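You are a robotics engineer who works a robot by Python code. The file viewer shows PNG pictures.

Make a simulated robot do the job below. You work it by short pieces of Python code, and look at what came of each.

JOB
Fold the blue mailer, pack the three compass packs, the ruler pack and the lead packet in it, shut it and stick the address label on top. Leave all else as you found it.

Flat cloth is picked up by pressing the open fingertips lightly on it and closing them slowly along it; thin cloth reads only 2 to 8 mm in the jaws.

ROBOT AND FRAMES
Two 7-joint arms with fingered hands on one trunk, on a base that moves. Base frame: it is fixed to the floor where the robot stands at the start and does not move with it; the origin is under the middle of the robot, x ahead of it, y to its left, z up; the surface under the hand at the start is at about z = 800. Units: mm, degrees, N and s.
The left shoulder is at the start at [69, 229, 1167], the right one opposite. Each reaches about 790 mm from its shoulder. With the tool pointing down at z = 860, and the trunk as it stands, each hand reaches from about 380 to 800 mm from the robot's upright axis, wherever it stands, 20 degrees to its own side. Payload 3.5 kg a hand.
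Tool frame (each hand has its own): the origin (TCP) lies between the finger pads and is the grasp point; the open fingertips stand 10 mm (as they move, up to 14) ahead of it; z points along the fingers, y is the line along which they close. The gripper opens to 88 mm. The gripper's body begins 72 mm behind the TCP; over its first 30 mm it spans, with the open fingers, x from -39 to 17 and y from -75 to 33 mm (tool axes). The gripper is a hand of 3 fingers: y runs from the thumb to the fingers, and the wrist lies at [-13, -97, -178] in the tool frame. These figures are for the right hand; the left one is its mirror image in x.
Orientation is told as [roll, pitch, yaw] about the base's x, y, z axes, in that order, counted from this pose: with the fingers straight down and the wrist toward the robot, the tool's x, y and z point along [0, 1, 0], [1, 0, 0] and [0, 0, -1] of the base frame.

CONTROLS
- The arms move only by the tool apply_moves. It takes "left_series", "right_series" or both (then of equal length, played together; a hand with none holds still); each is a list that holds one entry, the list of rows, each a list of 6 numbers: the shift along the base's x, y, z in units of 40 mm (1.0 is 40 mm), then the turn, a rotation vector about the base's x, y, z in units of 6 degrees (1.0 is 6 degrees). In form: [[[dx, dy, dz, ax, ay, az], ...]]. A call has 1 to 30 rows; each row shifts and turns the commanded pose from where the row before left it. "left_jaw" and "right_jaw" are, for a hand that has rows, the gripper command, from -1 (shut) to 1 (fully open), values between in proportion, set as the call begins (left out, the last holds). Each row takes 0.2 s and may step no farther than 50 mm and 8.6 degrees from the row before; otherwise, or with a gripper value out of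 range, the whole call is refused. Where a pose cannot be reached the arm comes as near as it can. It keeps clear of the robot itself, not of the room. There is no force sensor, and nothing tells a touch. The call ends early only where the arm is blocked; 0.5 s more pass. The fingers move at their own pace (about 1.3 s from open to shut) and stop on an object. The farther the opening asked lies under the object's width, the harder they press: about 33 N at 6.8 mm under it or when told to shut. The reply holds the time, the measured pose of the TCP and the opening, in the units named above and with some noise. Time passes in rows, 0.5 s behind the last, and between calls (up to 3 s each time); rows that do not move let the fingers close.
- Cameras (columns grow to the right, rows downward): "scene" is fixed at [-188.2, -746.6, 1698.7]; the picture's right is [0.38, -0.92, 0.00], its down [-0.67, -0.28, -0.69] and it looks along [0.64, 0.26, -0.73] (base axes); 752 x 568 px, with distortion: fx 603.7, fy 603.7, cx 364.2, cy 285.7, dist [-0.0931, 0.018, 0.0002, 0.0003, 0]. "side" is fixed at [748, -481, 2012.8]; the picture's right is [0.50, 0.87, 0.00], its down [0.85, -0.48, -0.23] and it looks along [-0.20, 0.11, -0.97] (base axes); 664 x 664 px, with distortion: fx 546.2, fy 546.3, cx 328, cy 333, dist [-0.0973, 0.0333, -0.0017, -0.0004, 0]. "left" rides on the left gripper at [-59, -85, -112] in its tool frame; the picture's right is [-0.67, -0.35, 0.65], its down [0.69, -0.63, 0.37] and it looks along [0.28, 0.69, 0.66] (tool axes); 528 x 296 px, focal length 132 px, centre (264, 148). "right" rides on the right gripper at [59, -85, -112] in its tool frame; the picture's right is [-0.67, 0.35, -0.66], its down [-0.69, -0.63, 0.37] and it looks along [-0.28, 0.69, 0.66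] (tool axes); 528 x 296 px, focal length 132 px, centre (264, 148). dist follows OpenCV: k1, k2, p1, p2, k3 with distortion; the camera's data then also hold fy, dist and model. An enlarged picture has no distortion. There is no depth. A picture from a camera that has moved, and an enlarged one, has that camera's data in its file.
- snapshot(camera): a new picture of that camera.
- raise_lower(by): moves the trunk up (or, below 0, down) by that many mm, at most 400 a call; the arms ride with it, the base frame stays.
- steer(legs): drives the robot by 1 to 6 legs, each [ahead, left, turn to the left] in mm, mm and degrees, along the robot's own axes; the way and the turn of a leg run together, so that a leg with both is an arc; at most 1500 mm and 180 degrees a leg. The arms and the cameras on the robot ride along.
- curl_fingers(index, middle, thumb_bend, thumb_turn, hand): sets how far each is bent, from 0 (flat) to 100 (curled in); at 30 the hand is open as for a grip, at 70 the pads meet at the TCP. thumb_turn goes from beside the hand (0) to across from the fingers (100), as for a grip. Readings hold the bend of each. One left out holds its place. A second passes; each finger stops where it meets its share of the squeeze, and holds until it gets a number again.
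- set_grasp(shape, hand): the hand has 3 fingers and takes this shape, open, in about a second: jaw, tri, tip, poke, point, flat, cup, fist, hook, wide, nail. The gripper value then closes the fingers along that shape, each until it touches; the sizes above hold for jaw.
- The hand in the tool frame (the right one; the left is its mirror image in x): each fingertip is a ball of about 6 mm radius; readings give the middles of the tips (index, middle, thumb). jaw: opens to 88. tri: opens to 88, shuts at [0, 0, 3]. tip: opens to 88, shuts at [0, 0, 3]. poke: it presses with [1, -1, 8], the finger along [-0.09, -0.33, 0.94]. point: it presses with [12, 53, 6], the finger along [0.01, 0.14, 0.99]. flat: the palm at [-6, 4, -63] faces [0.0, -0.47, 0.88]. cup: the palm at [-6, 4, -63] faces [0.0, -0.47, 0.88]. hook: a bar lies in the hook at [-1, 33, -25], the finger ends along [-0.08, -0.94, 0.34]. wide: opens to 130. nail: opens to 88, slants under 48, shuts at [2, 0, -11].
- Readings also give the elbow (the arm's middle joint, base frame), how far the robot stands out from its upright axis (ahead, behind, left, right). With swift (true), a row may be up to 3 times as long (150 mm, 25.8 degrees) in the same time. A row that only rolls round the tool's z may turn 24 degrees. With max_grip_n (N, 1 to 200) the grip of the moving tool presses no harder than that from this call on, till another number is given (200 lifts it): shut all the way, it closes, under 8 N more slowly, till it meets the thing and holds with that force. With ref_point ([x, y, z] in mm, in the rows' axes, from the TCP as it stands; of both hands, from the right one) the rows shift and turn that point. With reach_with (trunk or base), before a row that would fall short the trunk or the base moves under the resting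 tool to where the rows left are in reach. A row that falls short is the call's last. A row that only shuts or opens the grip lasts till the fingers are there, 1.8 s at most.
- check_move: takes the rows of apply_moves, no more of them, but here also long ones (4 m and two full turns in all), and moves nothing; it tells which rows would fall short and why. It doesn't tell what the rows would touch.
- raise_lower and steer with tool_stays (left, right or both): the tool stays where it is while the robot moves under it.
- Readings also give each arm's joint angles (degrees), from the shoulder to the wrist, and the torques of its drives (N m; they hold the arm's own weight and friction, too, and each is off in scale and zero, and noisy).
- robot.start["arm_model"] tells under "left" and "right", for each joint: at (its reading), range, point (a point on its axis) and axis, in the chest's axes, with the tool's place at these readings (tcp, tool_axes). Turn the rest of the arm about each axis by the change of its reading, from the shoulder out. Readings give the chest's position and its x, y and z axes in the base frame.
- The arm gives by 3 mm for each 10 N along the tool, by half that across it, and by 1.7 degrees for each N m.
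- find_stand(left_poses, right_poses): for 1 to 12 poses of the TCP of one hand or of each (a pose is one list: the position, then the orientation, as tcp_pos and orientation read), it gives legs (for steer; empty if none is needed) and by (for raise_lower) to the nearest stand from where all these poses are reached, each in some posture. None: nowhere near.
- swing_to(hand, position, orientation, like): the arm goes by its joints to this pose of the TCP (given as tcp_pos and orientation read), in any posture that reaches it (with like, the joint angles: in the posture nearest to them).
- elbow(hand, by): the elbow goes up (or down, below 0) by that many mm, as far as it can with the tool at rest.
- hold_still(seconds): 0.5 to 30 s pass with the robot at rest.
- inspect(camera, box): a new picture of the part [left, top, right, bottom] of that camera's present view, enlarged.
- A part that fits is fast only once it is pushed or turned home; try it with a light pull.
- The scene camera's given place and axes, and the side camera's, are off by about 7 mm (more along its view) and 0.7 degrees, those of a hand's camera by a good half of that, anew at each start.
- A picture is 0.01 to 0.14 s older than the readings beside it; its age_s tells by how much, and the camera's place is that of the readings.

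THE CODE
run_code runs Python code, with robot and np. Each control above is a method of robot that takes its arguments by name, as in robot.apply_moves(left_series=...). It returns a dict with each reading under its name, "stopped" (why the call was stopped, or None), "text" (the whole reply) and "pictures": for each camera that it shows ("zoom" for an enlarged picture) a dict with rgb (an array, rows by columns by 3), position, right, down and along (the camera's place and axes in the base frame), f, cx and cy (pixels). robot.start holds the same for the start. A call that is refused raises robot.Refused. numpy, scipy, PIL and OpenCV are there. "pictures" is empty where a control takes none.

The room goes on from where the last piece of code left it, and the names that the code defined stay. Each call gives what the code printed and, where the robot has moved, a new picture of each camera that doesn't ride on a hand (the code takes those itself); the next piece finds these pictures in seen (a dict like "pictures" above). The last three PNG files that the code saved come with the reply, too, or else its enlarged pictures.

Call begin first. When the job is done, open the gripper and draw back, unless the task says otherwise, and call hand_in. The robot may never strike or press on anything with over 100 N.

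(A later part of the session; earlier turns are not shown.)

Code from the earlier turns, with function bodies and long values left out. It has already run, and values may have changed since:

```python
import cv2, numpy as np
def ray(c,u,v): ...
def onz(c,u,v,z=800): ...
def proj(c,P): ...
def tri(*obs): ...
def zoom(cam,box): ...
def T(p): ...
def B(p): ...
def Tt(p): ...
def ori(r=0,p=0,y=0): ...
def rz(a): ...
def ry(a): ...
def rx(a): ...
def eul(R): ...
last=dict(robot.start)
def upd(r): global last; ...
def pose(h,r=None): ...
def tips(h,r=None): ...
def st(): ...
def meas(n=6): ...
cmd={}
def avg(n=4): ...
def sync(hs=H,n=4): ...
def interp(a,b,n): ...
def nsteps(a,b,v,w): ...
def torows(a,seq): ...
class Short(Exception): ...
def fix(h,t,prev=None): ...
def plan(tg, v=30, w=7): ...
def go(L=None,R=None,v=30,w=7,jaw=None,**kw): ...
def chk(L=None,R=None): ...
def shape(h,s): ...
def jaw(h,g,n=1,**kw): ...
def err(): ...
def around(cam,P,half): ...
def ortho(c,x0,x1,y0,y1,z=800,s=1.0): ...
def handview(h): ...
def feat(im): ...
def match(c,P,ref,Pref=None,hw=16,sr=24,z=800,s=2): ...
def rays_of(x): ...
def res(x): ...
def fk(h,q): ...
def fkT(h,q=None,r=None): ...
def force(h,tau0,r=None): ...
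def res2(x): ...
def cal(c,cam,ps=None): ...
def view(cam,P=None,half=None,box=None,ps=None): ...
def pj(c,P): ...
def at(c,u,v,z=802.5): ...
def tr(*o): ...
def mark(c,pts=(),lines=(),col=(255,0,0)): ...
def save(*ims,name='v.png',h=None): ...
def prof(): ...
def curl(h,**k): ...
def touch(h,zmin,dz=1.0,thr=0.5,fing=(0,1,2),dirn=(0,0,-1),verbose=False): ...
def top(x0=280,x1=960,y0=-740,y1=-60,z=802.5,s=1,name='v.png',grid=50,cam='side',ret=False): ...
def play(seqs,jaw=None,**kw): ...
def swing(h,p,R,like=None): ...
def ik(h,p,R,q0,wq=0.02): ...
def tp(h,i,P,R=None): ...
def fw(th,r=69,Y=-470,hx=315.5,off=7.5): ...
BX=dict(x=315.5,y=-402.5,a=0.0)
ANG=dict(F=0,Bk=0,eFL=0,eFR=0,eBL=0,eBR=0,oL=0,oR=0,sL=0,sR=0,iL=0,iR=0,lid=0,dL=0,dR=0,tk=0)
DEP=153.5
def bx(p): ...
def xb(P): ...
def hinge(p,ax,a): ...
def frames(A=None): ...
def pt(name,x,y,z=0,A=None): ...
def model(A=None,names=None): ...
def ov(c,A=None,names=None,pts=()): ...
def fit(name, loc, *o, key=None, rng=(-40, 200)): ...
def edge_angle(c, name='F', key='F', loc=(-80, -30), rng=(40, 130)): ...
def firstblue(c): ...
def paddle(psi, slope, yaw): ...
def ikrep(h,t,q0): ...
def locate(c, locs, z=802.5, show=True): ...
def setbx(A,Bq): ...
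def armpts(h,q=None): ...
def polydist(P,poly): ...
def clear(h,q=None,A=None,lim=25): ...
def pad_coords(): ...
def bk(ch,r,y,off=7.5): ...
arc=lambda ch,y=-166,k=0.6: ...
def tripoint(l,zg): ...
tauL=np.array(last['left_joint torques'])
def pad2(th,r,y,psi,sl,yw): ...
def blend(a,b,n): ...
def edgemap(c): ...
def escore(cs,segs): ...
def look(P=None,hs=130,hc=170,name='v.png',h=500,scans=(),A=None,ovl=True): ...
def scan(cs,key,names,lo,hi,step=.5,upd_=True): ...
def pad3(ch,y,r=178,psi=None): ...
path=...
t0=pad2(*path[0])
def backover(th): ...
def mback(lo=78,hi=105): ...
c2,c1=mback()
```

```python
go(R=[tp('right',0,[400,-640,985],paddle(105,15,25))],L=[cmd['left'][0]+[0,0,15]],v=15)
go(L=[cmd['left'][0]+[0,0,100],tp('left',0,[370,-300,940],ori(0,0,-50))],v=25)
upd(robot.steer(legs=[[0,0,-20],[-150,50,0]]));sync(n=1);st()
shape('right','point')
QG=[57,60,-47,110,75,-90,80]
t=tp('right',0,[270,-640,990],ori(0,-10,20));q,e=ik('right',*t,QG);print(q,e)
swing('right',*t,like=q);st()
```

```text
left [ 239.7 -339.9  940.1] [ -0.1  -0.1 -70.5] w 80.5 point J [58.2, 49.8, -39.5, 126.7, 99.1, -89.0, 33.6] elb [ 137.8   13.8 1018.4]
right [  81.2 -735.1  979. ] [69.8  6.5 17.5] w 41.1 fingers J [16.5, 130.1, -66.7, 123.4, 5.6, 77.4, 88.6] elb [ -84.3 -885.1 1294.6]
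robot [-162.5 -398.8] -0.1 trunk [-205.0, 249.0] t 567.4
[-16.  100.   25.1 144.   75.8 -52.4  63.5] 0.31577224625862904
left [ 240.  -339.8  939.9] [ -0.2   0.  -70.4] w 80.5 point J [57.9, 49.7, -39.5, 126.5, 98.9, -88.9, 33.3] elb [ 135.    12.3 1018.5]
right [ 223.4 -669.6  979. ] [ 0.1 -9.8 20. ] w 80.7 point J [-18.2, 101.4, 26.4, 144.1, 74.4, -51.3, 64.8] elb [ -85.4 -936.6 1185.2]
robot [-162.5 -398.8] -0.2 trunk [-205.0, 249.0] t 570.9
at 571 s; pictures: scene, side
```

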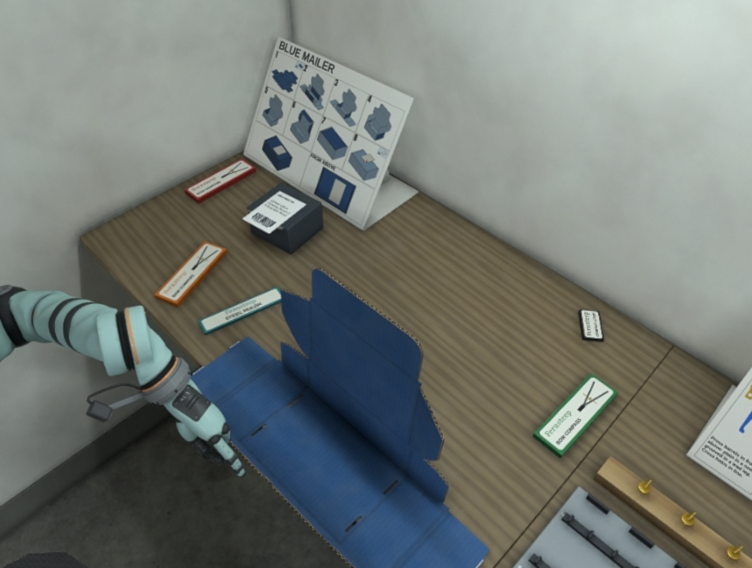

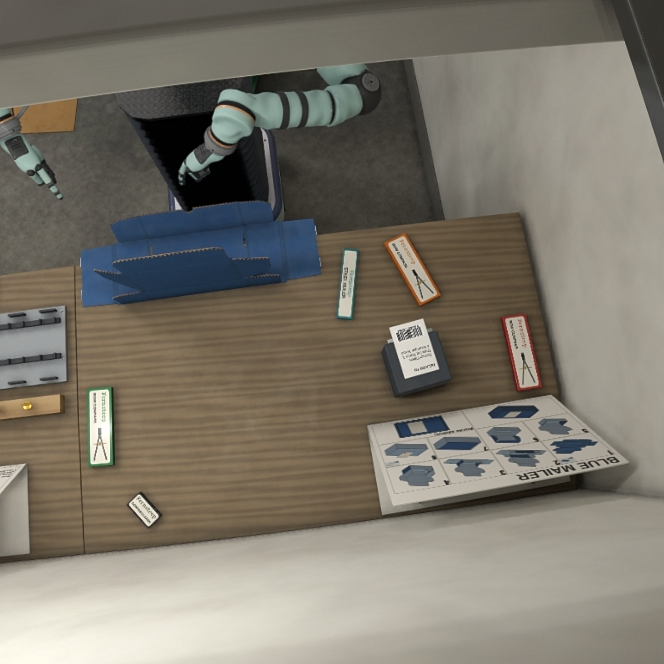

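```python
from scipy.optimize import minimize
def fitbox(cs,names,span=4,minz=0):
    def f(x):
        BX.update(x=x[0],y=x[1],a=x[2]);return -escore(cs,[(P[i],P[i+1]) for P in model(None,names) for i in range(len(P)-1) if max(P[i][2],P[i+1][2])>minz])
    x0=np.array([BX['x'],BX['y'],BX['a']]);best=(f(x0),x0)
    for dx in np.arange(-span,span+.1,2):
        for dy in np.arange(-span,span+.1,2):
            for da in np.arange(-span/4,span/4+.01,.5):
                xx=x0+[dx,dy,da];v=f(xx)
                if v<best[0]:best=(v,xx)
    s=minimize(f,best[1],method='Nelder-Mead',options=dict(initial_simplex=best[1]+np.r_[[[0,0,0]],np.diag([1,1,.3])],xatol=.1,fatol=1e-4));f(s.x)
    BX.update({k:float(v) for k,v in BX.items()});print({k:round(v,1) for k,v in BX.items()},'score %.3f'%-s.fun)
c2=view('side',bx([80,0,40]),140);c1=view('scene',bx([80,0,40]),200);fitbox([c2,c1],['iL','iR'])
scan([c2],'F',['F','eFL','eFR'],55,85)
def hold(h,loc,yaw,depth=8.0,via=True):
    R=ori(0,0,yaw);P=bx([*loc,0]);k='L' if h=='left' else 'R'
    if via: go(**{k:[tp(h,0,[P[0],P[1],925],R)]},v=25)
    go(**{k:[tp(h,0,[P[0],P[1],818],R)]},v=14);sync([h],1)
    go(**{k:[tp(h,0,[P[0],P[1],814],R)]},v=4);TAU[h]=np.array(last[h+'_joint torques'])
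    go(**{k:[tp(h,0,[P[0],P[1],808.5-depth],R)]},v=2.5);print('hold',tips(h)[0],force(h,TAU[h]));clear(h)
TAU={}
def fwp(th,r=66,y=-50,off=7.5):
    t=np.radians(th);return bx([-r*np.cos(t)-off*np.sin(t),y,r*np.sin(t)-off*np.cos(t)])
Rf=ori(0,-20,30)
chk(R=[tp('right',0,[262,-560,920],Rf),tp('right',0,fwp(55),Rf),tp('right',0,fwp(90),Rf),tp('right',0,fwp(130),Rf)])
hold('left',(106,-25),-72)
```

```text
{'x': 303.3, 'y': -400.8, 'a': 0.4} score 0.099
F 71.5 score 0.113 mean 0.053
right hand would fall short: row 5, 6, 9 (row 5: joint 1, 2 at its end (1 is at the shoulder); short by 35.0 mm and 0.0 degrees; another posture of the arm reaches the last pose; with reach_with the robot looks for a place from which the rows are in reach)
right fingertips at the last pose, as now bent (base frame): [[144.0, -546.0, 856.0], [75.0, -575.0, 881.0], [111.0, -547.0, 869.0]]
hold [ 408.8 -425.6  807.6] [-3.1  4.1 12.6]
left clear []
at 578 s; pictures: scene, side, 675_zoom.png, 676_zoom.png
```

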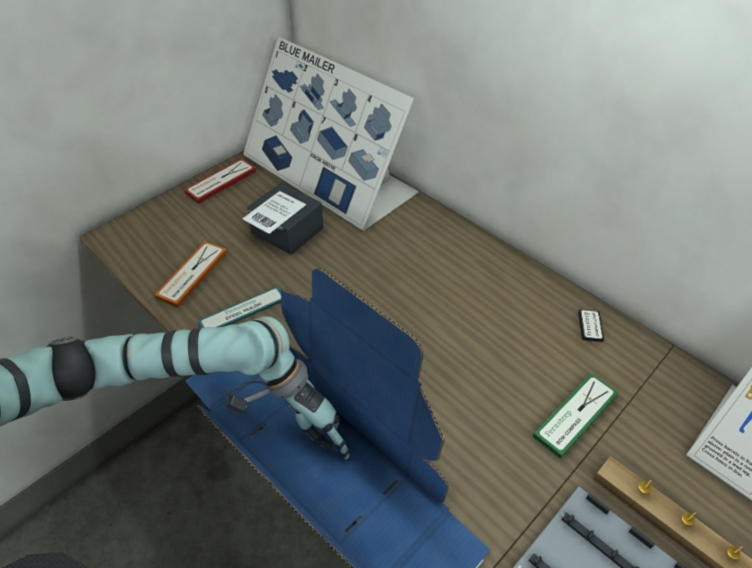

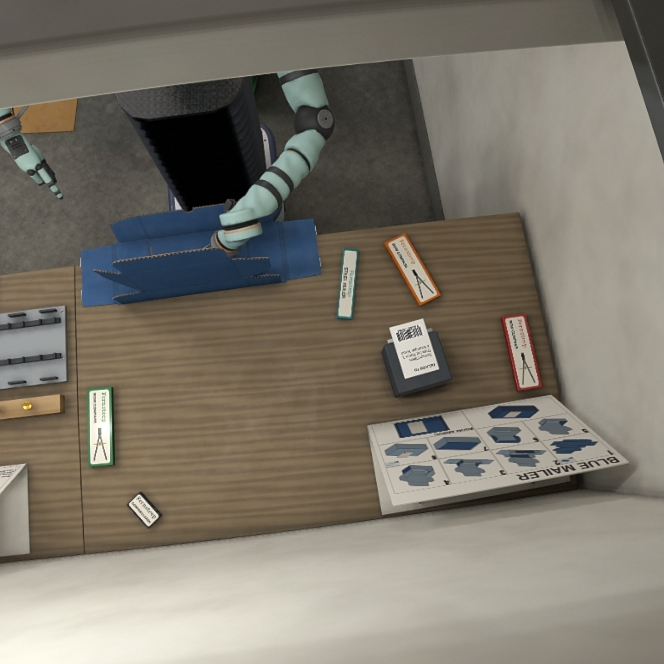

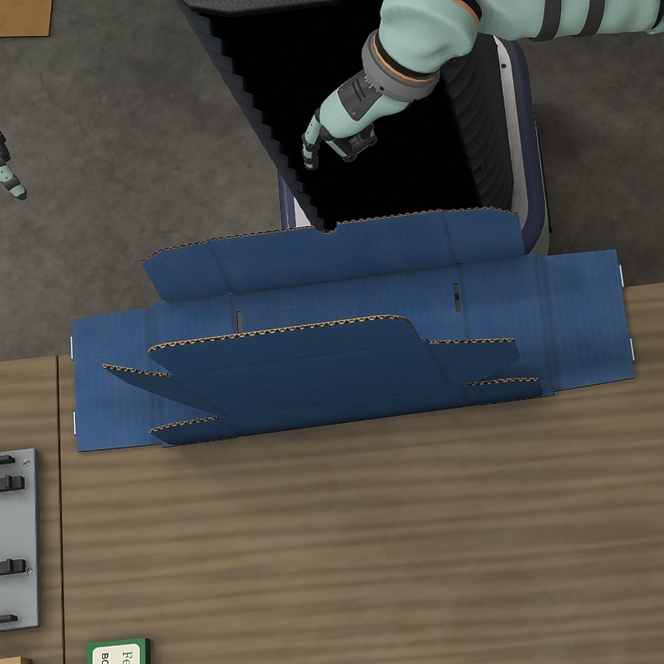

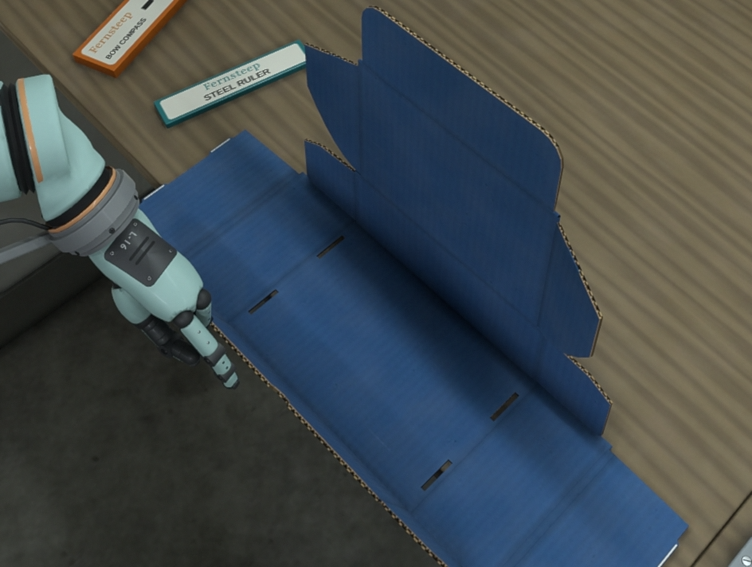

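```python
go(R=[tp('right',0,[330,-700,920],Rf)],v=25);st()
upd(robot.elbow(hand='right',by=-150));st()
chk(R=[tp('right',0,[250,-600,900],Rf),tp('right',0,fwp(50),Rf),tp('right',0,fwp(90),Rf),tp('right',0,fwp(130),Rf)])
```

```text
left [ 403.4 -373.1  805.5] [ -0.1  -1.6 -71.7] w 80.5 point J [59.0, 27.0, -41.1, 74.5, 91.3, -74.7, -10.7] elb [158.6 -89.9 964. ]
right [ 294.4 -736.1  903.1] [  0.1 -20.2  29.9] w 80.7 point J [13.3, 102.8, -28.9, 122.0, 62.5, -6.0, 29.4] elb [ -59.8 -933.  1172.9]
robot [-162.5 -398.8] -0.1 trunk [-205.0, 249.0] t 579.5
left [ 403.4 -373.3  806. ] [ -0.2  -1.6 -71.8] w 0.1 point J [58.5, 26.4, -39.9, 74.5, 90.8, -75.7, -10.7] elb [155.3 -90.9 963.3]
right [ 292.7 -735.1  902.4] [  0.1 -20.1  29.9] w 80.7 point J [-2.2, 72.3, 5.7, 121.2, 87.2, -42.4, 6.1] elb [-101.3 -924.2 1029. ]
robot [-162.5 -398.8] -0.2 trunk [-205.0, 249.0] t 580.9
right hand would fall short: row 4 (row 4: joint 4 at its end (1 is at the shoulder); short by 39.0 mm and 0.0 degrees; another posture of the arm reaches the last pose; with reach_with the robot looks for a place from which the rows are in reach)
right fingertips at the last pose, as now bent (base frame): [[144.0, -546.0, 857.0], [76.0, -574.0, 883.0], [111.0, -546.0, 870.0]]
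at 581 s; pictures: scene, side
```

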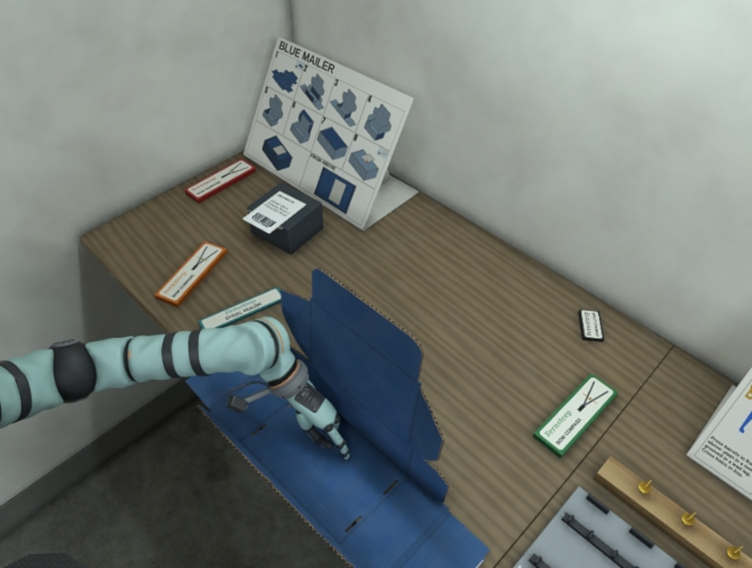

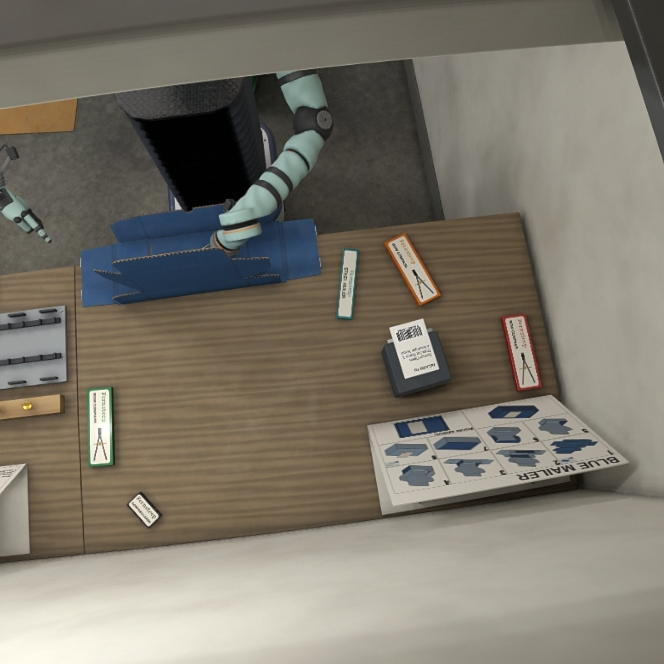

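```python
def ok(L=None,R=None):
    tg={}
    if L is not None: tg['left']=L
    if R is not None: tg['right']=R
    s=plan(tg,45,8)
    if len(list(s.values())[0])>30: s=plan(tg,4000,180)
    t=robot.check_move(**{h+'_series':[torows(cmd[h],s[h])] for h in s})['text']
    if t.startswith('every row'): return True
    print(t.split('\n')[0][:260]);return False
Rf=ori(0,-20,45)
W=[tp('right',0,[300,-720,850],Rf),tp('right',0,[258,-660,835],Rf),tp('right',0,[252,-560,840],Rf),tp('right',0,fwp(50),Rf)]
assert ok(R=W+[tp('right',0,fwp(90),Rf),tp('right',0,fwp(130),Rf)])
go(R=W,v=22);st();clear('right')
go(R=[tp('right',0,fwp(t),Rf) for t in range(55,127,5)],v=7);print(force('left',TAU['left']),tips('right')[0],fwp(125))
c2=view('side',bx([20,0,40]),140);scan([c2],'F',['F','eFL','eFR'],110,140);im=ov(c2)
go(R=[tp('right',0,fwp(t),Rf) for t in range(120,64,-5)],v=8)
c2=view('side',bx([20,0,40]),140);scan([c2],'F',['F','eFL','eFR'],75,105);save(im,ov(c2),h=480)
```

```text
left [ 403.5 -373.1  805.7] [ -0.1  -1.6 -71.7] w 0.1 point J [58.5, 26.4, -40.0, 74.4, 90.7, -75.6, -10.7] elb [155.3 -90.9 963.3]
right [ 227.2 -493.1  827.9] [  0.3 -19.9  44.9] w 80.7 point J [10.3, 34.4, -24.3, 134.6, 50.9, -67.9, 21.2] elb [ -66.3 -796.1  865.7]
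robot [-162.5 -398.8] -0.1 trunk [-205.0, 249.0] t 585.6
right clear []
[-0.2 -0.3 11. ] [ 334.  -450.6  859.8] [ 335.4 -450.6  859.9]
F 114.0 score 0.127 mean 0.088
F 87.0 score 0.105 mean 0.046
at 592 s; pictures: scene, side, v.png
```

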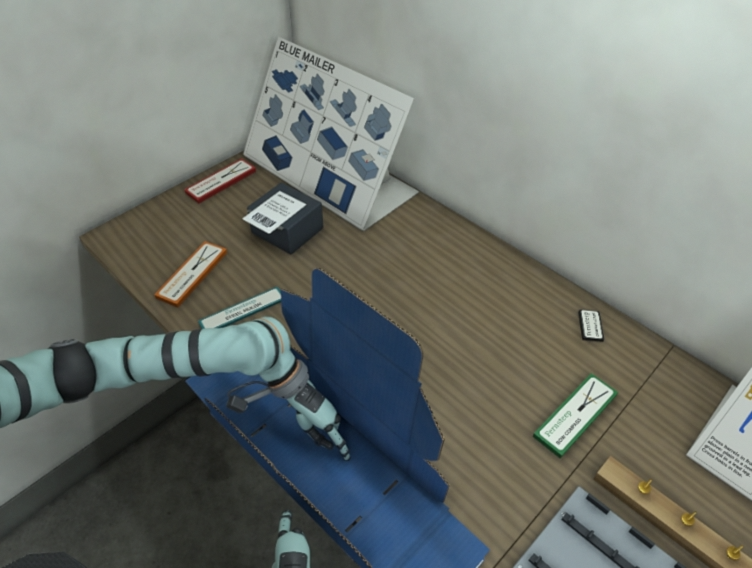

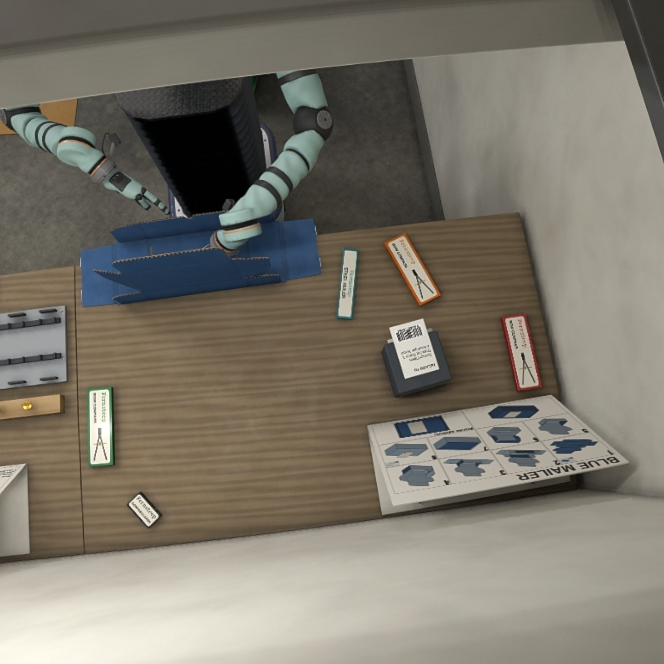

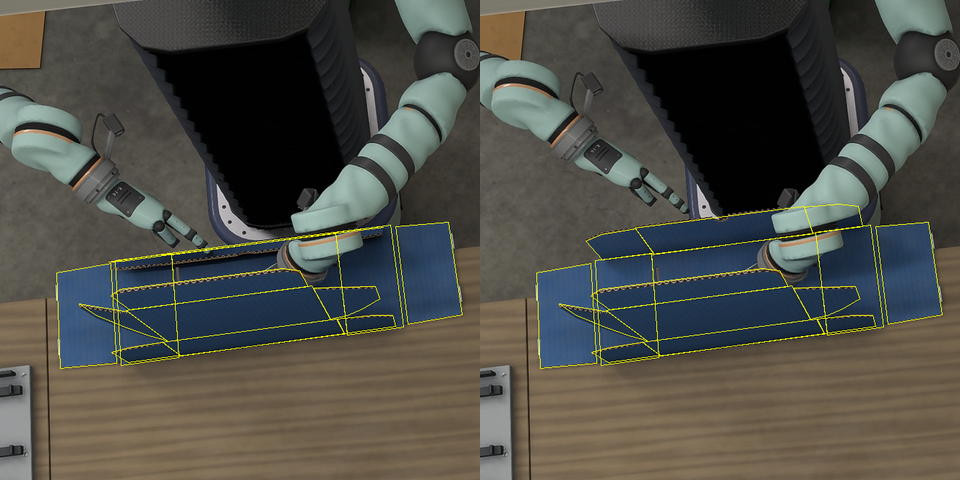

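```python
go(R=[tp('right',0,fwp(t),Rf) for t in list(range(75,127,7))+[127,129]],v=9)
go(R=[tp('right',0,fwp(t),Rf) for t in range(122,70,-6)],v=9)
c2=view('side',bx([20,0,40]),140);scan([c2],'F',['F','eFL','eFR'],80,105)
def earp(front,s,eps,rho=60,h=15,off=7.5):
    e=np.radians(eps);d=1 if front else -1
    return bx([(0 if front else DEP)+d*(rho*np.sin(e)-off*np.cos(e)),s*(115+rho*np.cos(e)+off*np.sin(e)),h])
def earpose(front,s,eps,**k):
    h='left' if s>0 else 'right';f=np.clip(eps/132,0,1);yaw=(60+30*f) if front else (105-30*f)
    return tp(h,0,earp(front,s,eps,**k),ori(0,-25,-s*yaw+BX['a']))
W=[tp('right',0,[262,-520,845],Rf),earpose(1,-1,-18,h=25),earpose(1,-1,-8,h=17)]
assert ok(R=W+[earpose(1,-1,e) for e in(30,60,90,132)])
go(R=W,v=18);clear('right');print(tips('right'))
go(R=[earpose(1,-1,e,h=17) for e in range(0,91,6)],v=8);print(tips('right'))
c2,c1=look(P=bx([30,-110,40]),hs=70,hc=100,A=dict(eFR=90),h=420)
```

```text
F 92.0 score 0.107 mean 0.050
right clear []
[[ 289.2 -574.1  817.4]
 [ 269.8 -648.2  835.9]
 [ 269.1 -601.9  826.3]]
[[ 364.6 -523.5  818.2]
 [ 372.3 -599.   836.2]
 [ 355.4 -555.9  826.6]]
at 604 s; pictures: scene, side, v.png
```

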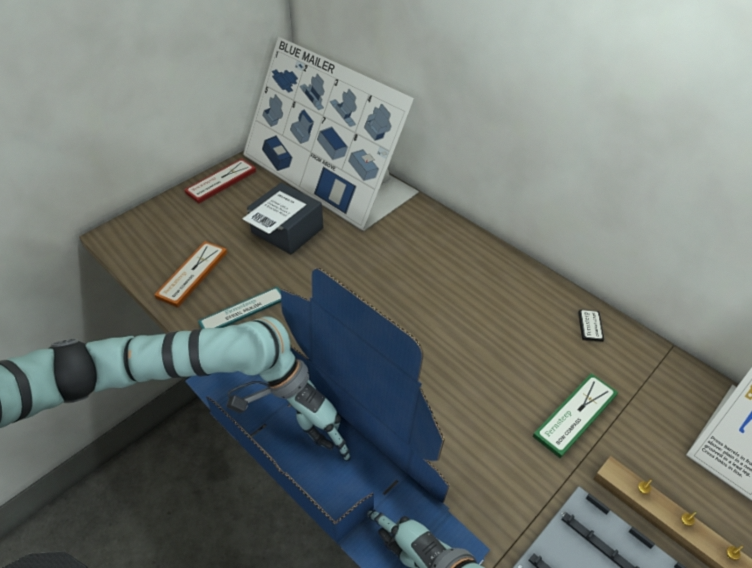

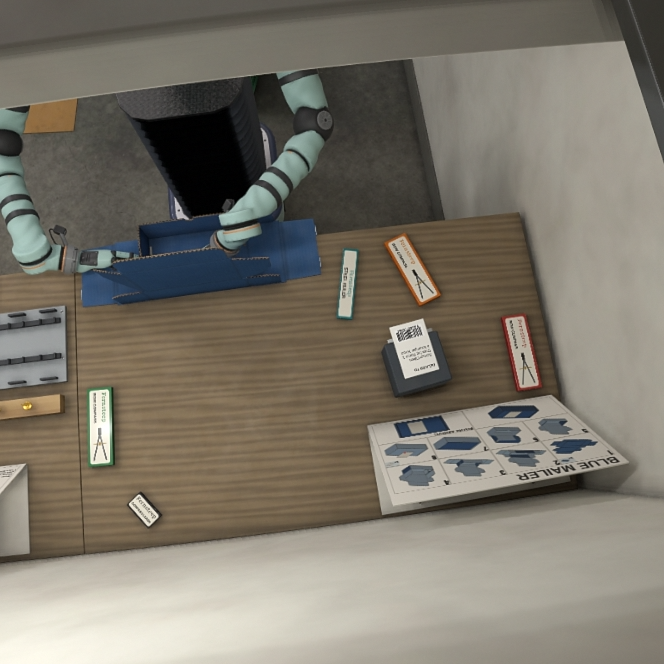

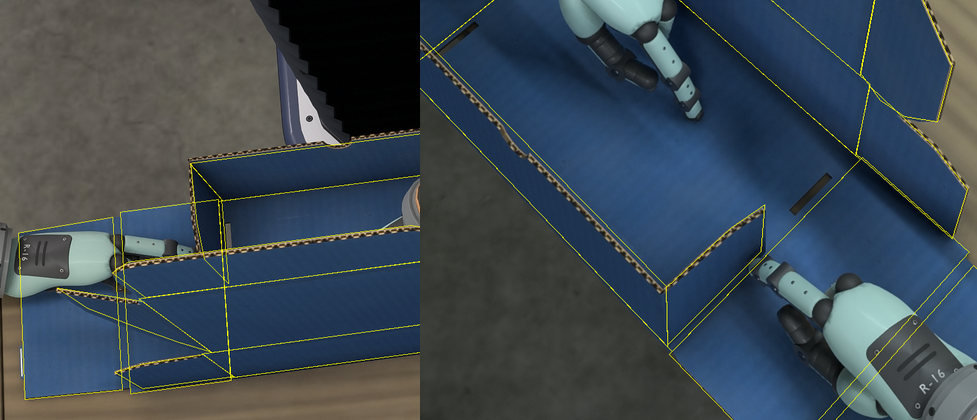

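```python
go(R=[earpose(1,-1,e,h=17-4*(e-90)/45) for e in range(95,136,5)],v=7);print(tips('right')[0])
c2a=view('side',bx([30,-100,40]),60);c1a=view('scene',bx([30,-100,40]),90);ANG['eFR']=133;scan([c2a,c1a],'F',['F','eFL'],75,100);scan([c1a,c2a],'eFR',['eFR'],115,145);im=ov(c1a)
go(R=[earpose(1,-1,e,h=16) for e in range(127,70,-7)],v=9)
c2=view('side',bx([30,-100,40]),60);c1=view('scene',bx([30,-100,40]),90);scan([c2,c1],'F',['F','eFL'],75,100);scan([c1,c2],'eFR',['eFR'],70,115);save(im,ov(c1),ov(c2),h=400)
```

```text
[ 353.  -475.8  814. ]
F 88.5 score 0.064 mean 0.020
eFR 135.5 score 0.137 mean 0.070
F 86.0 score 0.069 mean 0.019
eFR 89.5 score 0.129 mean 0.070
at 608 s; pictures: scene, side, v.png
```

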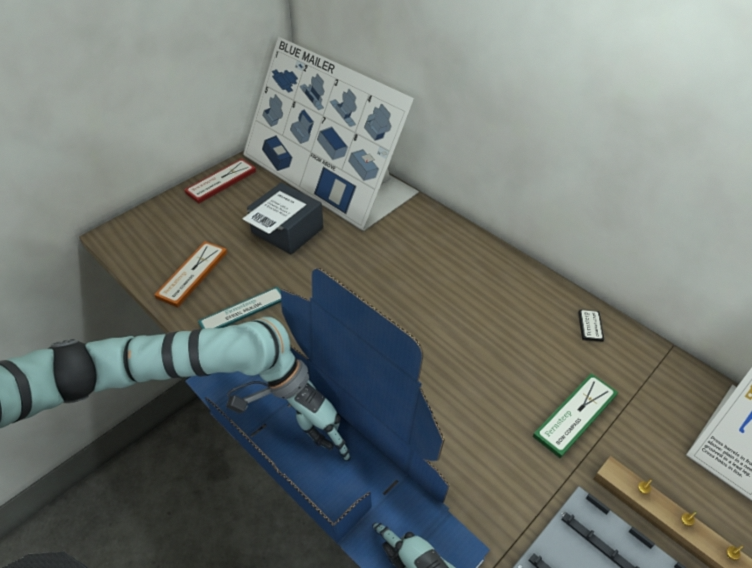

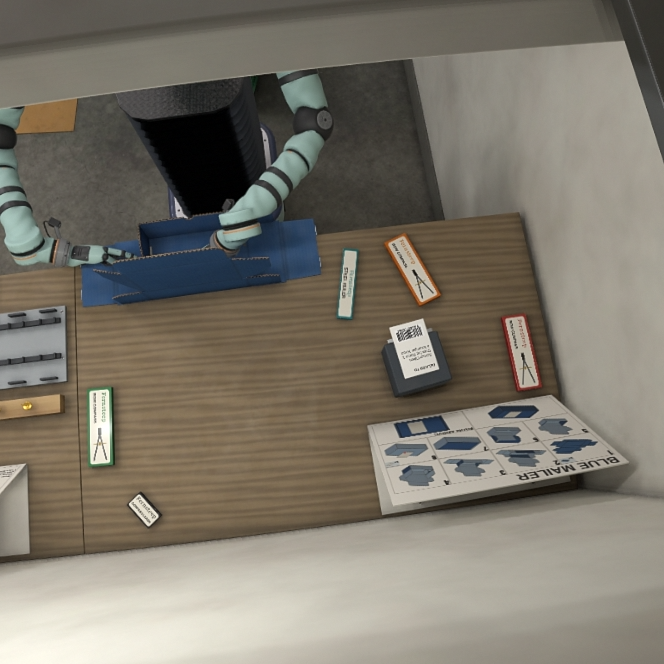

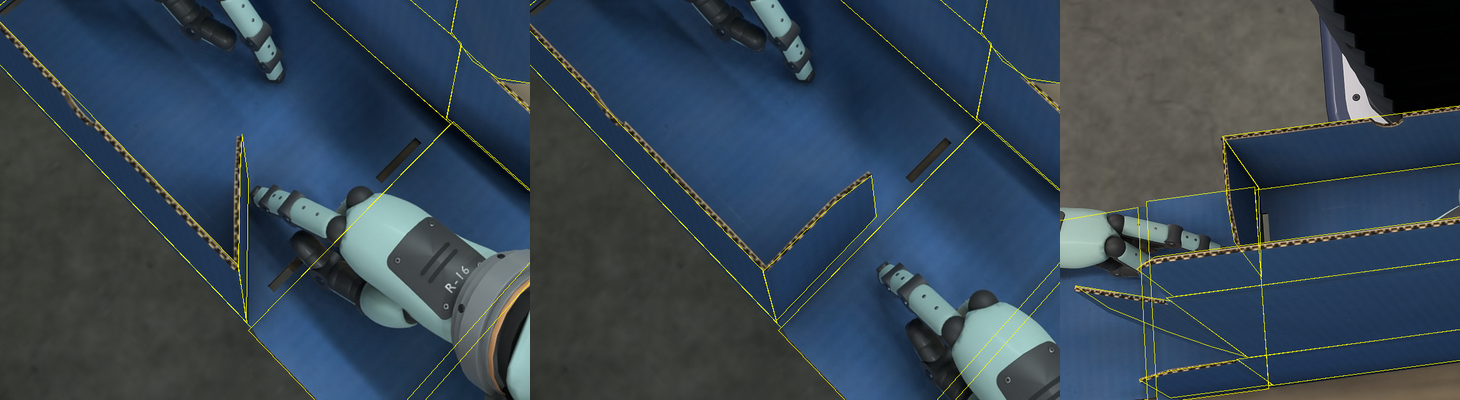

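```python
go(R=[cmd['right'][0]+[0,-80,30]],L=[cmd['left'][0]+[0,0,22]],v=15)
upd(robot.steer(legs=[[140,-20,0]],tool_stays='both'));err();sync(n=1);st();clear('left');clear('right')
hold('left',(100,-10),-75,via=False)
W=[tp('right',0,bx([120,-215,30]),ori(0,-25,95)),tp('right',0,bx([DEP+24,-212,22]),ori(0,-25,105)),earpose(0,-1,-16,h=18)]
print(ok(R=W+[earpose(0,-1,e) for e in(30,60,90,135)]))
save(view('scene',bx([80,-100,60]),200),h=300)
```

```text
left at [ 403.  -371.4  821.9] err [-0.9  1.  -0.8] [-0.1 -0.1  0.2] w 80.5
right at [ 357.2 -669.8  824.7] err [-0.4  2.2 -0.1] [ 0.1 -0.2  0. ] w 0.0
left [ 403.3 -371.4  821.8] [  0.   -0.1 -71.8] w 80.5 point J [45.8, 40.6, -44.0, 114.6, 83.0, -79.8, 15.8] elb [243.3 -29.3 944.1]
right [ 357.5 -669.7  824.4] [ -0.1 -25.1  76.6] w 0.0 point J [4.6, 60.6, -7.6, 110.4, 134.0, -68.3, -53.8] elb [  57.6 -919.4  967.1]
robot [ -29.2 -417.1] -0.1 trunk [-205.0, 250.0] t 614.9
left clear []
right clear []
hold [ 403.7 -412.3  807. ] [ 0.8  2.  10.3]
left clear [(24, 'cam', 'F')]
True
at 618 s; pictures: scene, side, v.png
```

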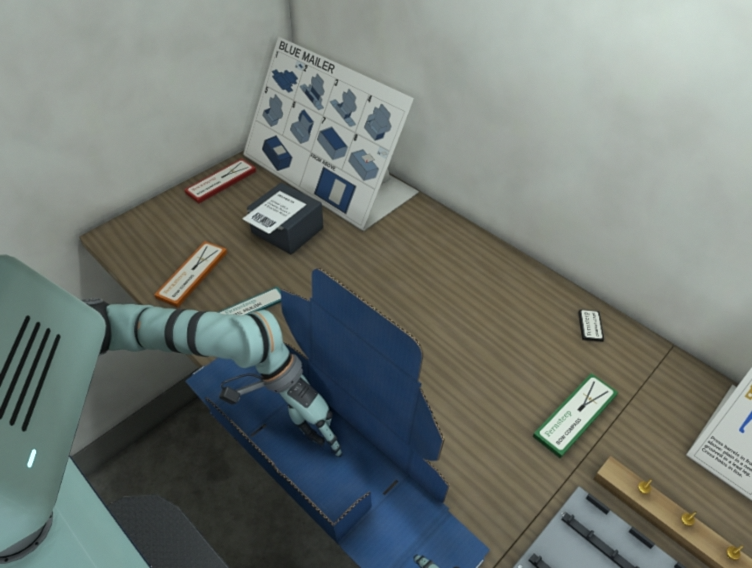

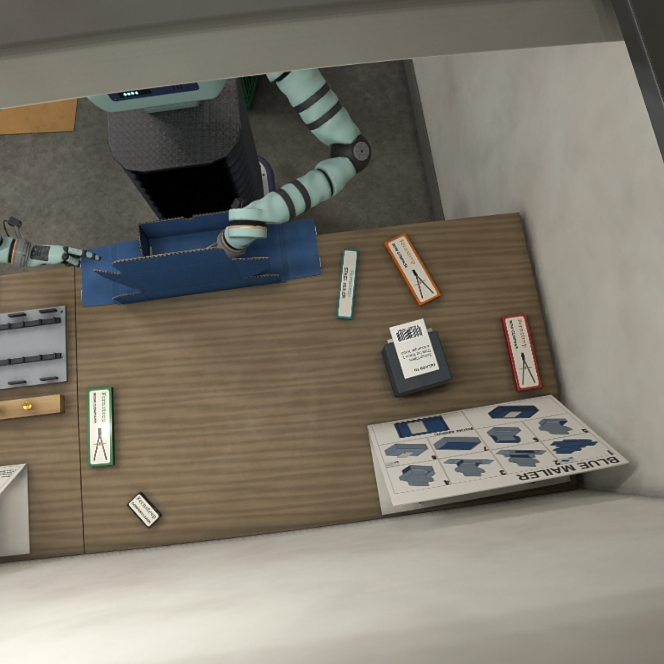

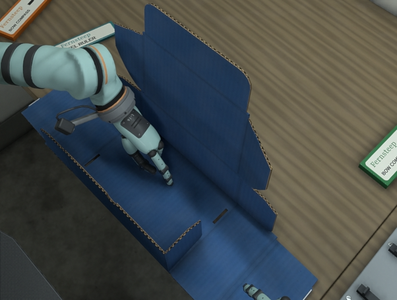

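```python
W=[tp('right',0,bx([120,-215,36]),ori(0,-25,95)),tp('right',0,bx([DEP+26,-208,32]),ori(0,-25,105)),earpose(0,-1,-18,h=28)]
go(R=W,v=18);clear('right')
go(R=[earpose(0,-1,e,h=27) for e in range(-6,91,6)],v=8);print(tips('right')[0])
go(R=[earpose(0,-1,e,h=27-12*(e-90)/46) for e in list(range(95,136,5))+[137]],v=7)
c1a=view('scene',bx([120,-100,60]),110);c2a=view('side',bx([120,0,150]),130);ANG['eBR']=136;scan([c2a,c1a],'Bk',['tk','dL','eBL','dR'],76,95);scan([c1a],'eBR',['eBR'],120,145);im=ov(c1a)
go(R=[earpose(0,-1,e,h=15-3*(137-e)/60) for e in range(130,72,-7)],v=9)
c1=view('scene',bx([120,-100,60]),110);c2=view('side',bx([120,0,150]),130);scan([c2,c1],'Bk',['tk','dL','eBL','dR'],76,95);scan([c1],'eBR',['eBR'],75,110);save(im,ov(c1),h=430)
```

```text
right clear [(9, 'cam', 'rack'), (10, 'flange', 'rack')]
[ 395.7 -525.5  828.8]
Bk 91.0 score 0.055 mean 0.021
eBR 136.0 score 0.177 mean 0.121
Bk 90.5 score 0.055 mean 0.022
eBR 88.5 score 0.165 mean 0.086
at 631 s; pictures: scene, side, v.png
```

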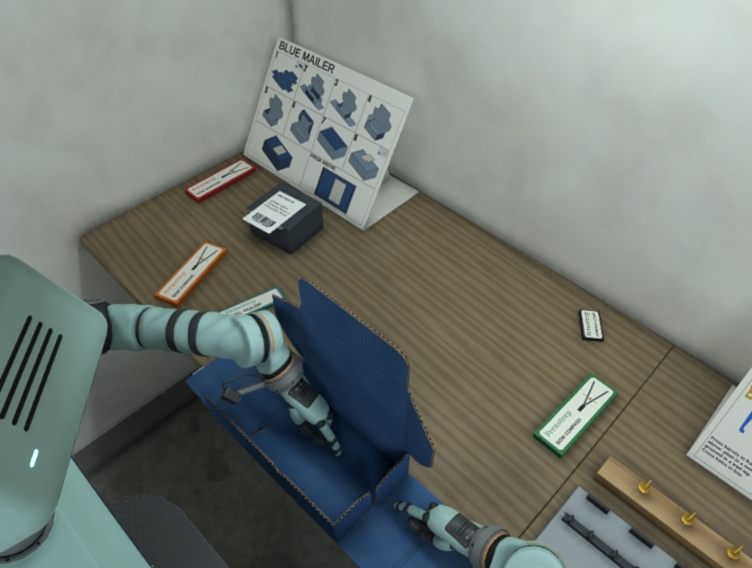

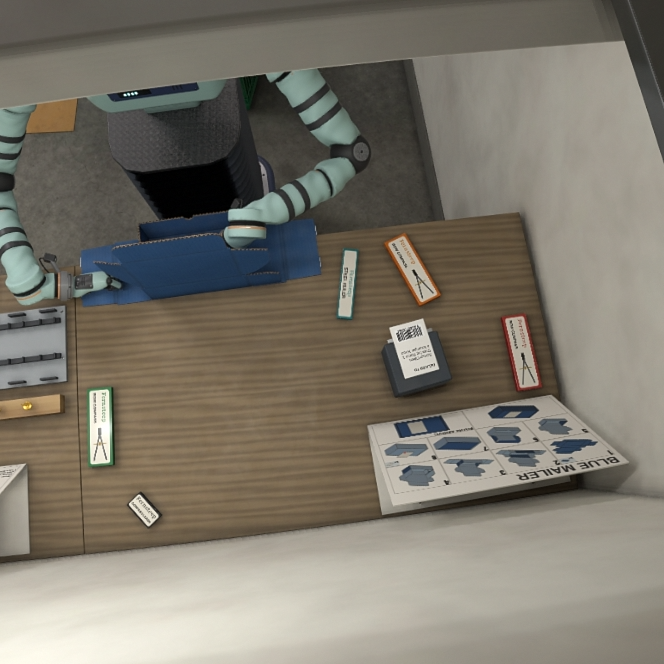

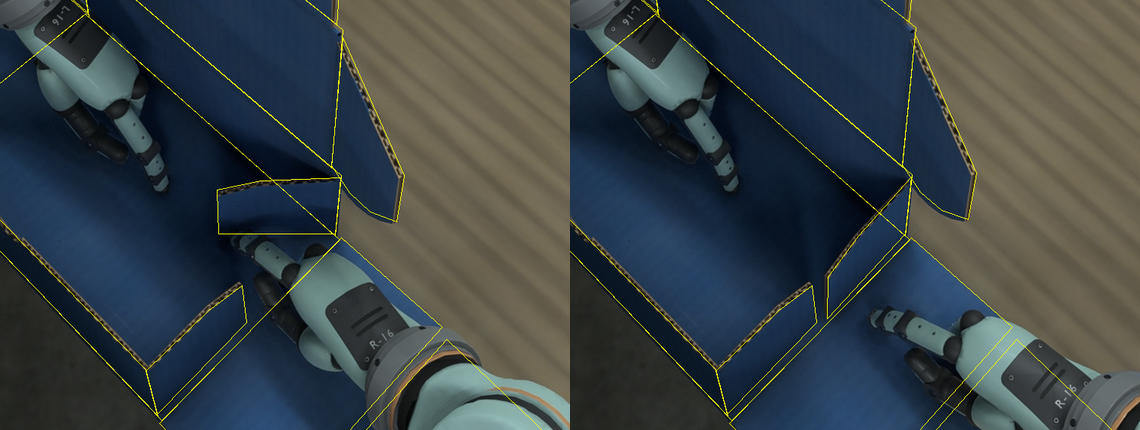

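```python
go(R=[earpose(0,-1,e,h=14) for e in list(range(84,139,7))+[141]],v=9)
go(R=[earpose(0,-1,e,h=14) for e in range(134,72,-7)],v=9)
c1=view('scene',bx([120,-100,60]),110);c2=view('side',bx([120,0,150]),130);scan([c2,c1],'Bk',['tk','dL','eBL','dR'],76,95);scan([c1],'eBR',['eBR'],75,110)
go(R=[tp('right',0,bx([70,-190,40]),ori(0,-20,75)),tp('right',0,bx([70,-190,125]),ori(0,0,68))],L=[cmd['left'][0]+[0,0,20],tp('left',0,bx([85,10,120]),ori(0,0,-70))],v=20)
go(L=[tp('left',0,bx([70,230,120]),ori(0,-10,-70))],v=25)
t=tp('right',0,bx([95,5,7]),ori(0,0,68));q=ikrep('right',t,last['right_joint angles']);clear('right',q)
hold('right',(95,5),68)
st()
W=[tp('left',0,bx([30,235,60]),ori(0,-25,-60)),tp('left',0,bx([-30,215,30]),ori(0,-25,-60)),earpose(1,1,-18,h=25)]
print(ok(L=W+[earpose(1,1,e) for e in(30,60,90,138)]))
c2,c1=look(h=400)
```

```text
Bk 89.0 score 0.056 mean 0.022
eBR 97.5 score 0.163 mean 0.084
right e0.0 [ 40.  33. -41. 115.  76. -86.  21.] elb [ 223. -780.  910.] wr [ 377. -512.  943.] eul [ 0.  0. 68.]
right clear [(20, 'flange', 'eFR'), (21, 'flange', 'eBR'), (23, 'cam', 'F')]
hold [ 396.9 -393.7  807.7] [-0.9 -1.1 12.7]
right clear [(13, 'flange', 'eFR'), (17, 'cam', 'F'), (17, 'flange', 'eBR'), (20, 'cam', 'eFR')]
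left [ 364.8 -119.6  912.8] [  0.3  -9.9 -70.2] w 0.0 point J [5.4, 73.7, 5.3, 118.5, 130.0, -75.5, -26.6] elb [  67.1  111.7 1037.1]
right [ 387.8 -448.7  804.6] [-0.  -1.3 68. ] w 0.0 point J [43.7, 37.7, -47.0, 115.6, 74.3, -77.6, 21.2] elb [ 233.  -797.4  931.4]
robot [ -29.3 -417.2] -0.1 trunk [-205.0, 250.0] t 649.0
True
at 649 s; pictures: scene, side, v.png
```

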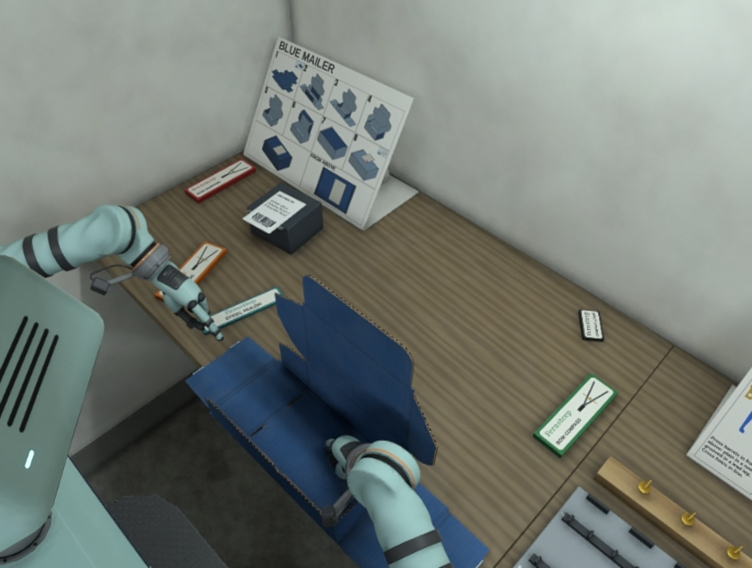

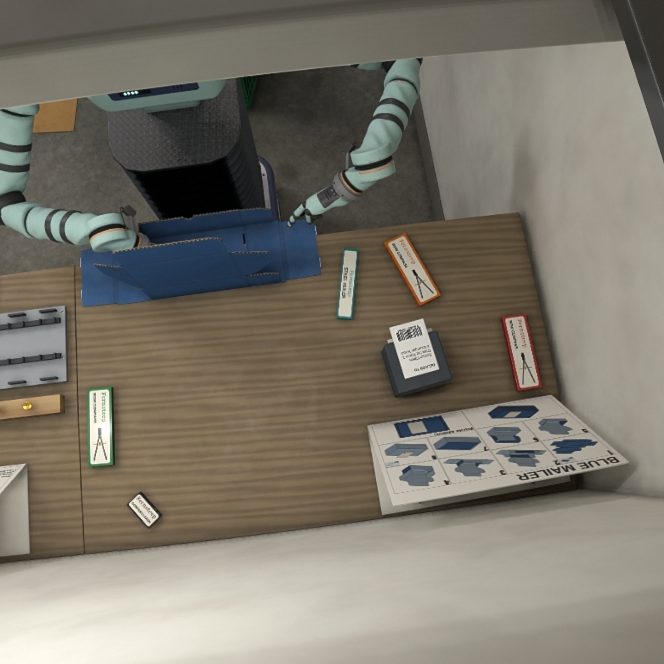

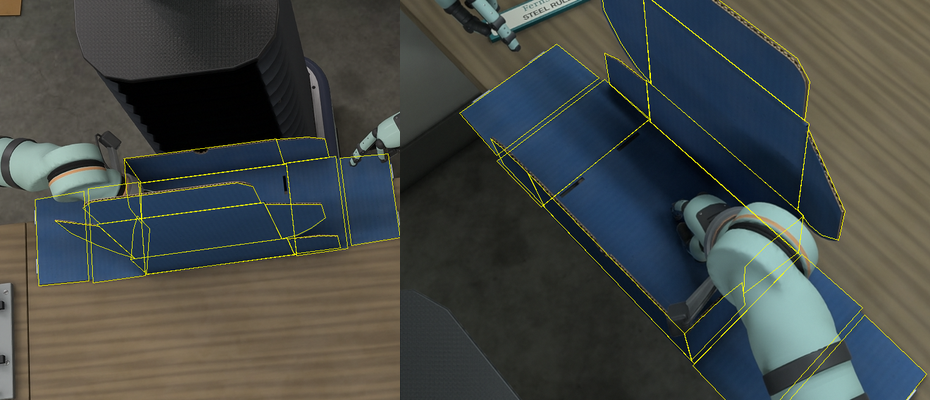

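```python
def foldear(front,s,emax=138):
    k='L' if s>0 else 'R'
    go(**{k:[earpose(front,s,e,h=27) for e in range(-12,91,6)]},v=8)
    go(**{k:[earpose(front,s,e,h=27-12*(e-90)/46) for e in list(range(95,136,5))+[emax]]},v=7)
    go(**{k:[earpose(front,s,e,h=15-2.5*(137-e)/60) for e in range(130,72,-7)]},v=9)
go(L=W,v=18);clear('left')
foldear(1,1)
W=[tp('left',0,bx([75,175,25]),ori(0,-25,-80)),tp('left',0,bx([120,215,36]),ori(0,-25,-95)),tp('left',0,bx([DEP+26,208,32]),ori(0,-25,-105)),earpose(0,1,-18,h=28)]
assert ok(L=W+[earpose(0,1,e) for e in(30,60,90,138)])
go(L=W,v=18);clear('left')
foldear(0,1,139)
go(L=[tp('left',0,bx([90,200,40]),ori(0,-25,-80))],v=20)
ANG.update(eFL=91,eBL=91)
c2,c1=look(P=bx([80,60,40]),hs=100,hc=130,scans=[('F',['F'],76,95),('eFL',['eFL'],75,110),('eBL',['eBL'],75,110)],h=480)
cl=view('left',bx([77,115,40]),110);save(ov(cl),name='a.png')
```

```text
left clear []
left clear []
F 84.0 score 0.153 mean 0.070
eFL 96.0 score 0.147 mean 0.089
eBL 94.0 score 0.091 mean 0.055
at 675 s; pictures: scene, side, v.png, a.png
```

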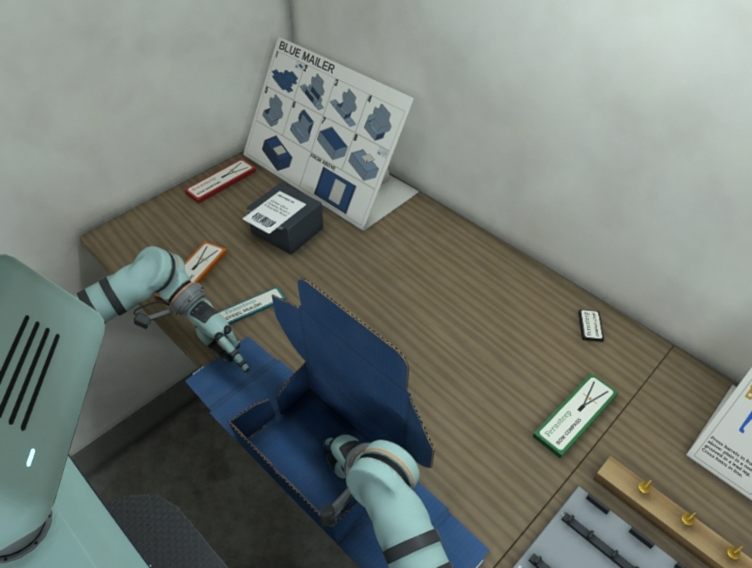

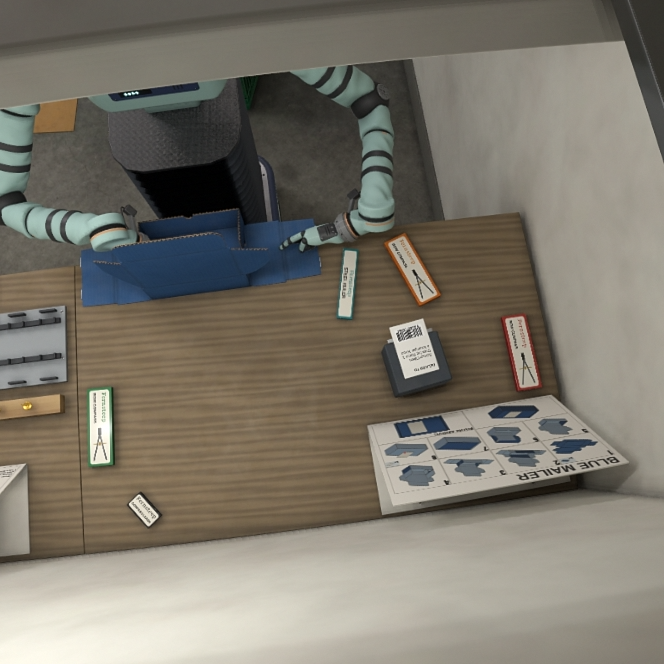

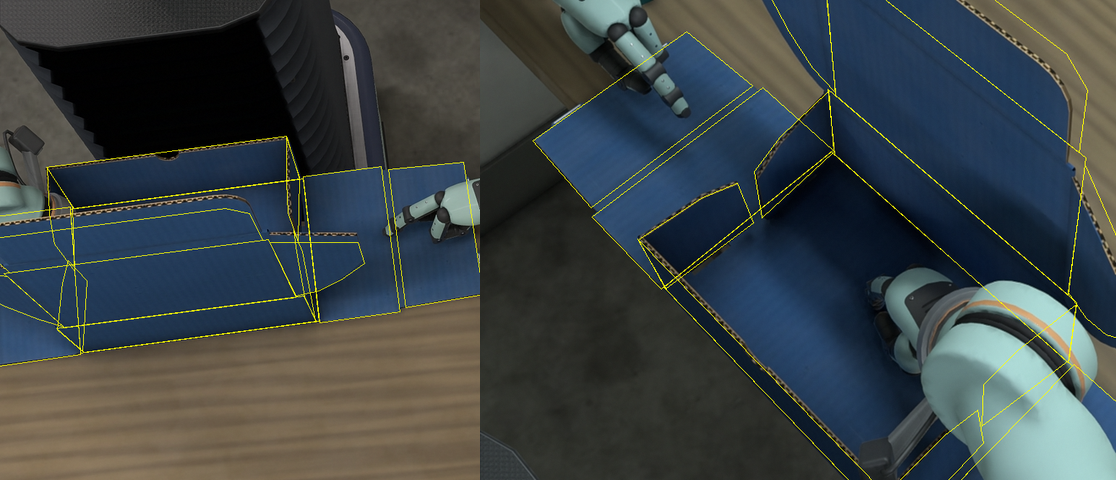

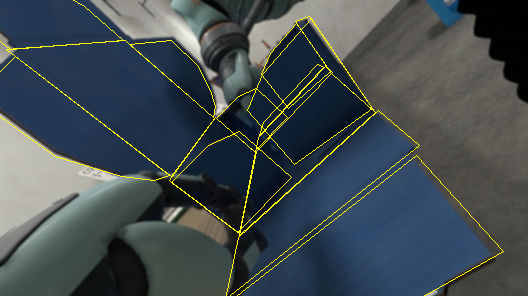

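```python
mback(84,96)
Rn=ori(0,-35,-55)
xf=lambda th:DEP+165*np.cos(np.radians(th))-9
go(L=[tp('left',0,bx([110,200,120]),Rn),tp('left',0,bx([125,165,165]),Rn)],v=20)
for th in(90.5,89,87.5,86,84.5):
    go(L=[tp('left',0,bx([xf(th),165,165]),Rn)],v=3);mback(80,96)
    if ANG['Bk']<=87.5:break
go(L=[tp('left',0,bx([110,175,165]),Rn)],v=10);mback(80,96)
go(L=[tp('left',0,bx([60,280,130]),ori(0,-20,-70))],R=[cmd['right'][0]+[0,0,16]],v=20)
hold('right',(97,-12),70,via=False)
shape('left','nail');jaw('left',-0.1);curl('left',index=0);upd(robot.hold_still(seconds=2));print(last['left_fingertips'])
def sidep(s,al,be,rho,x,off=7.5):
    a,b=np.radians([al,be]);g=(a+b)/2
    u=-80.5*np.cos(a)-6.5*np.cos(g)-rho*np.cos(b)-off*np.sin(b);h=80.5*np.sin(a)+6.5*np.sin(g)+rho*np.sin(b)-off*np.cos(b)
    return bx([x,s*(118.5-u),h])
Rn=ori(0,-20,-72)
W=[tp('left',2,bx([16,303,40]),Rn),tp('left',2,bx([16,303,-13]),Rn),tp('left',2,bx([23,271,-13]),Rn)]
lift=[tp('left',2,sidep(1,a,a+25*min(1,a/30),66,23),Rn) for a in range(0,91,4)]
print(ok(L=W+lift[::5]))
c2,c1=look(h=380)
```

```text
Bk 91.5 score 0.097 mean 0.041
Bk 91.5 score 0.097 mean 0.040
Bk 90.5 score 0.098 mean 0.040
Bk 89.5 score 0.091 mean 0.041
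Bk 87.5 score 0.097 mean 0.045
Bk 87.5 score 0.098 mean 0.042
hold [ 399.6 -410.   806.9] [ 0.3 -2.2 11. ]
right clear [(14, 'flange', 'eFR'), (16, 'flange', 'eBR'), (22, 'cam', 'F'), (23, 'cam', 'eFR'), (23, 'wrist', 'dR')]
[[-9.8, 79.9, -21.5], [7.0, -2.8, -38.6], [-1.1, -26.2, -11.8]]
True
at 693 s; pictures: scene, side, v.png
```

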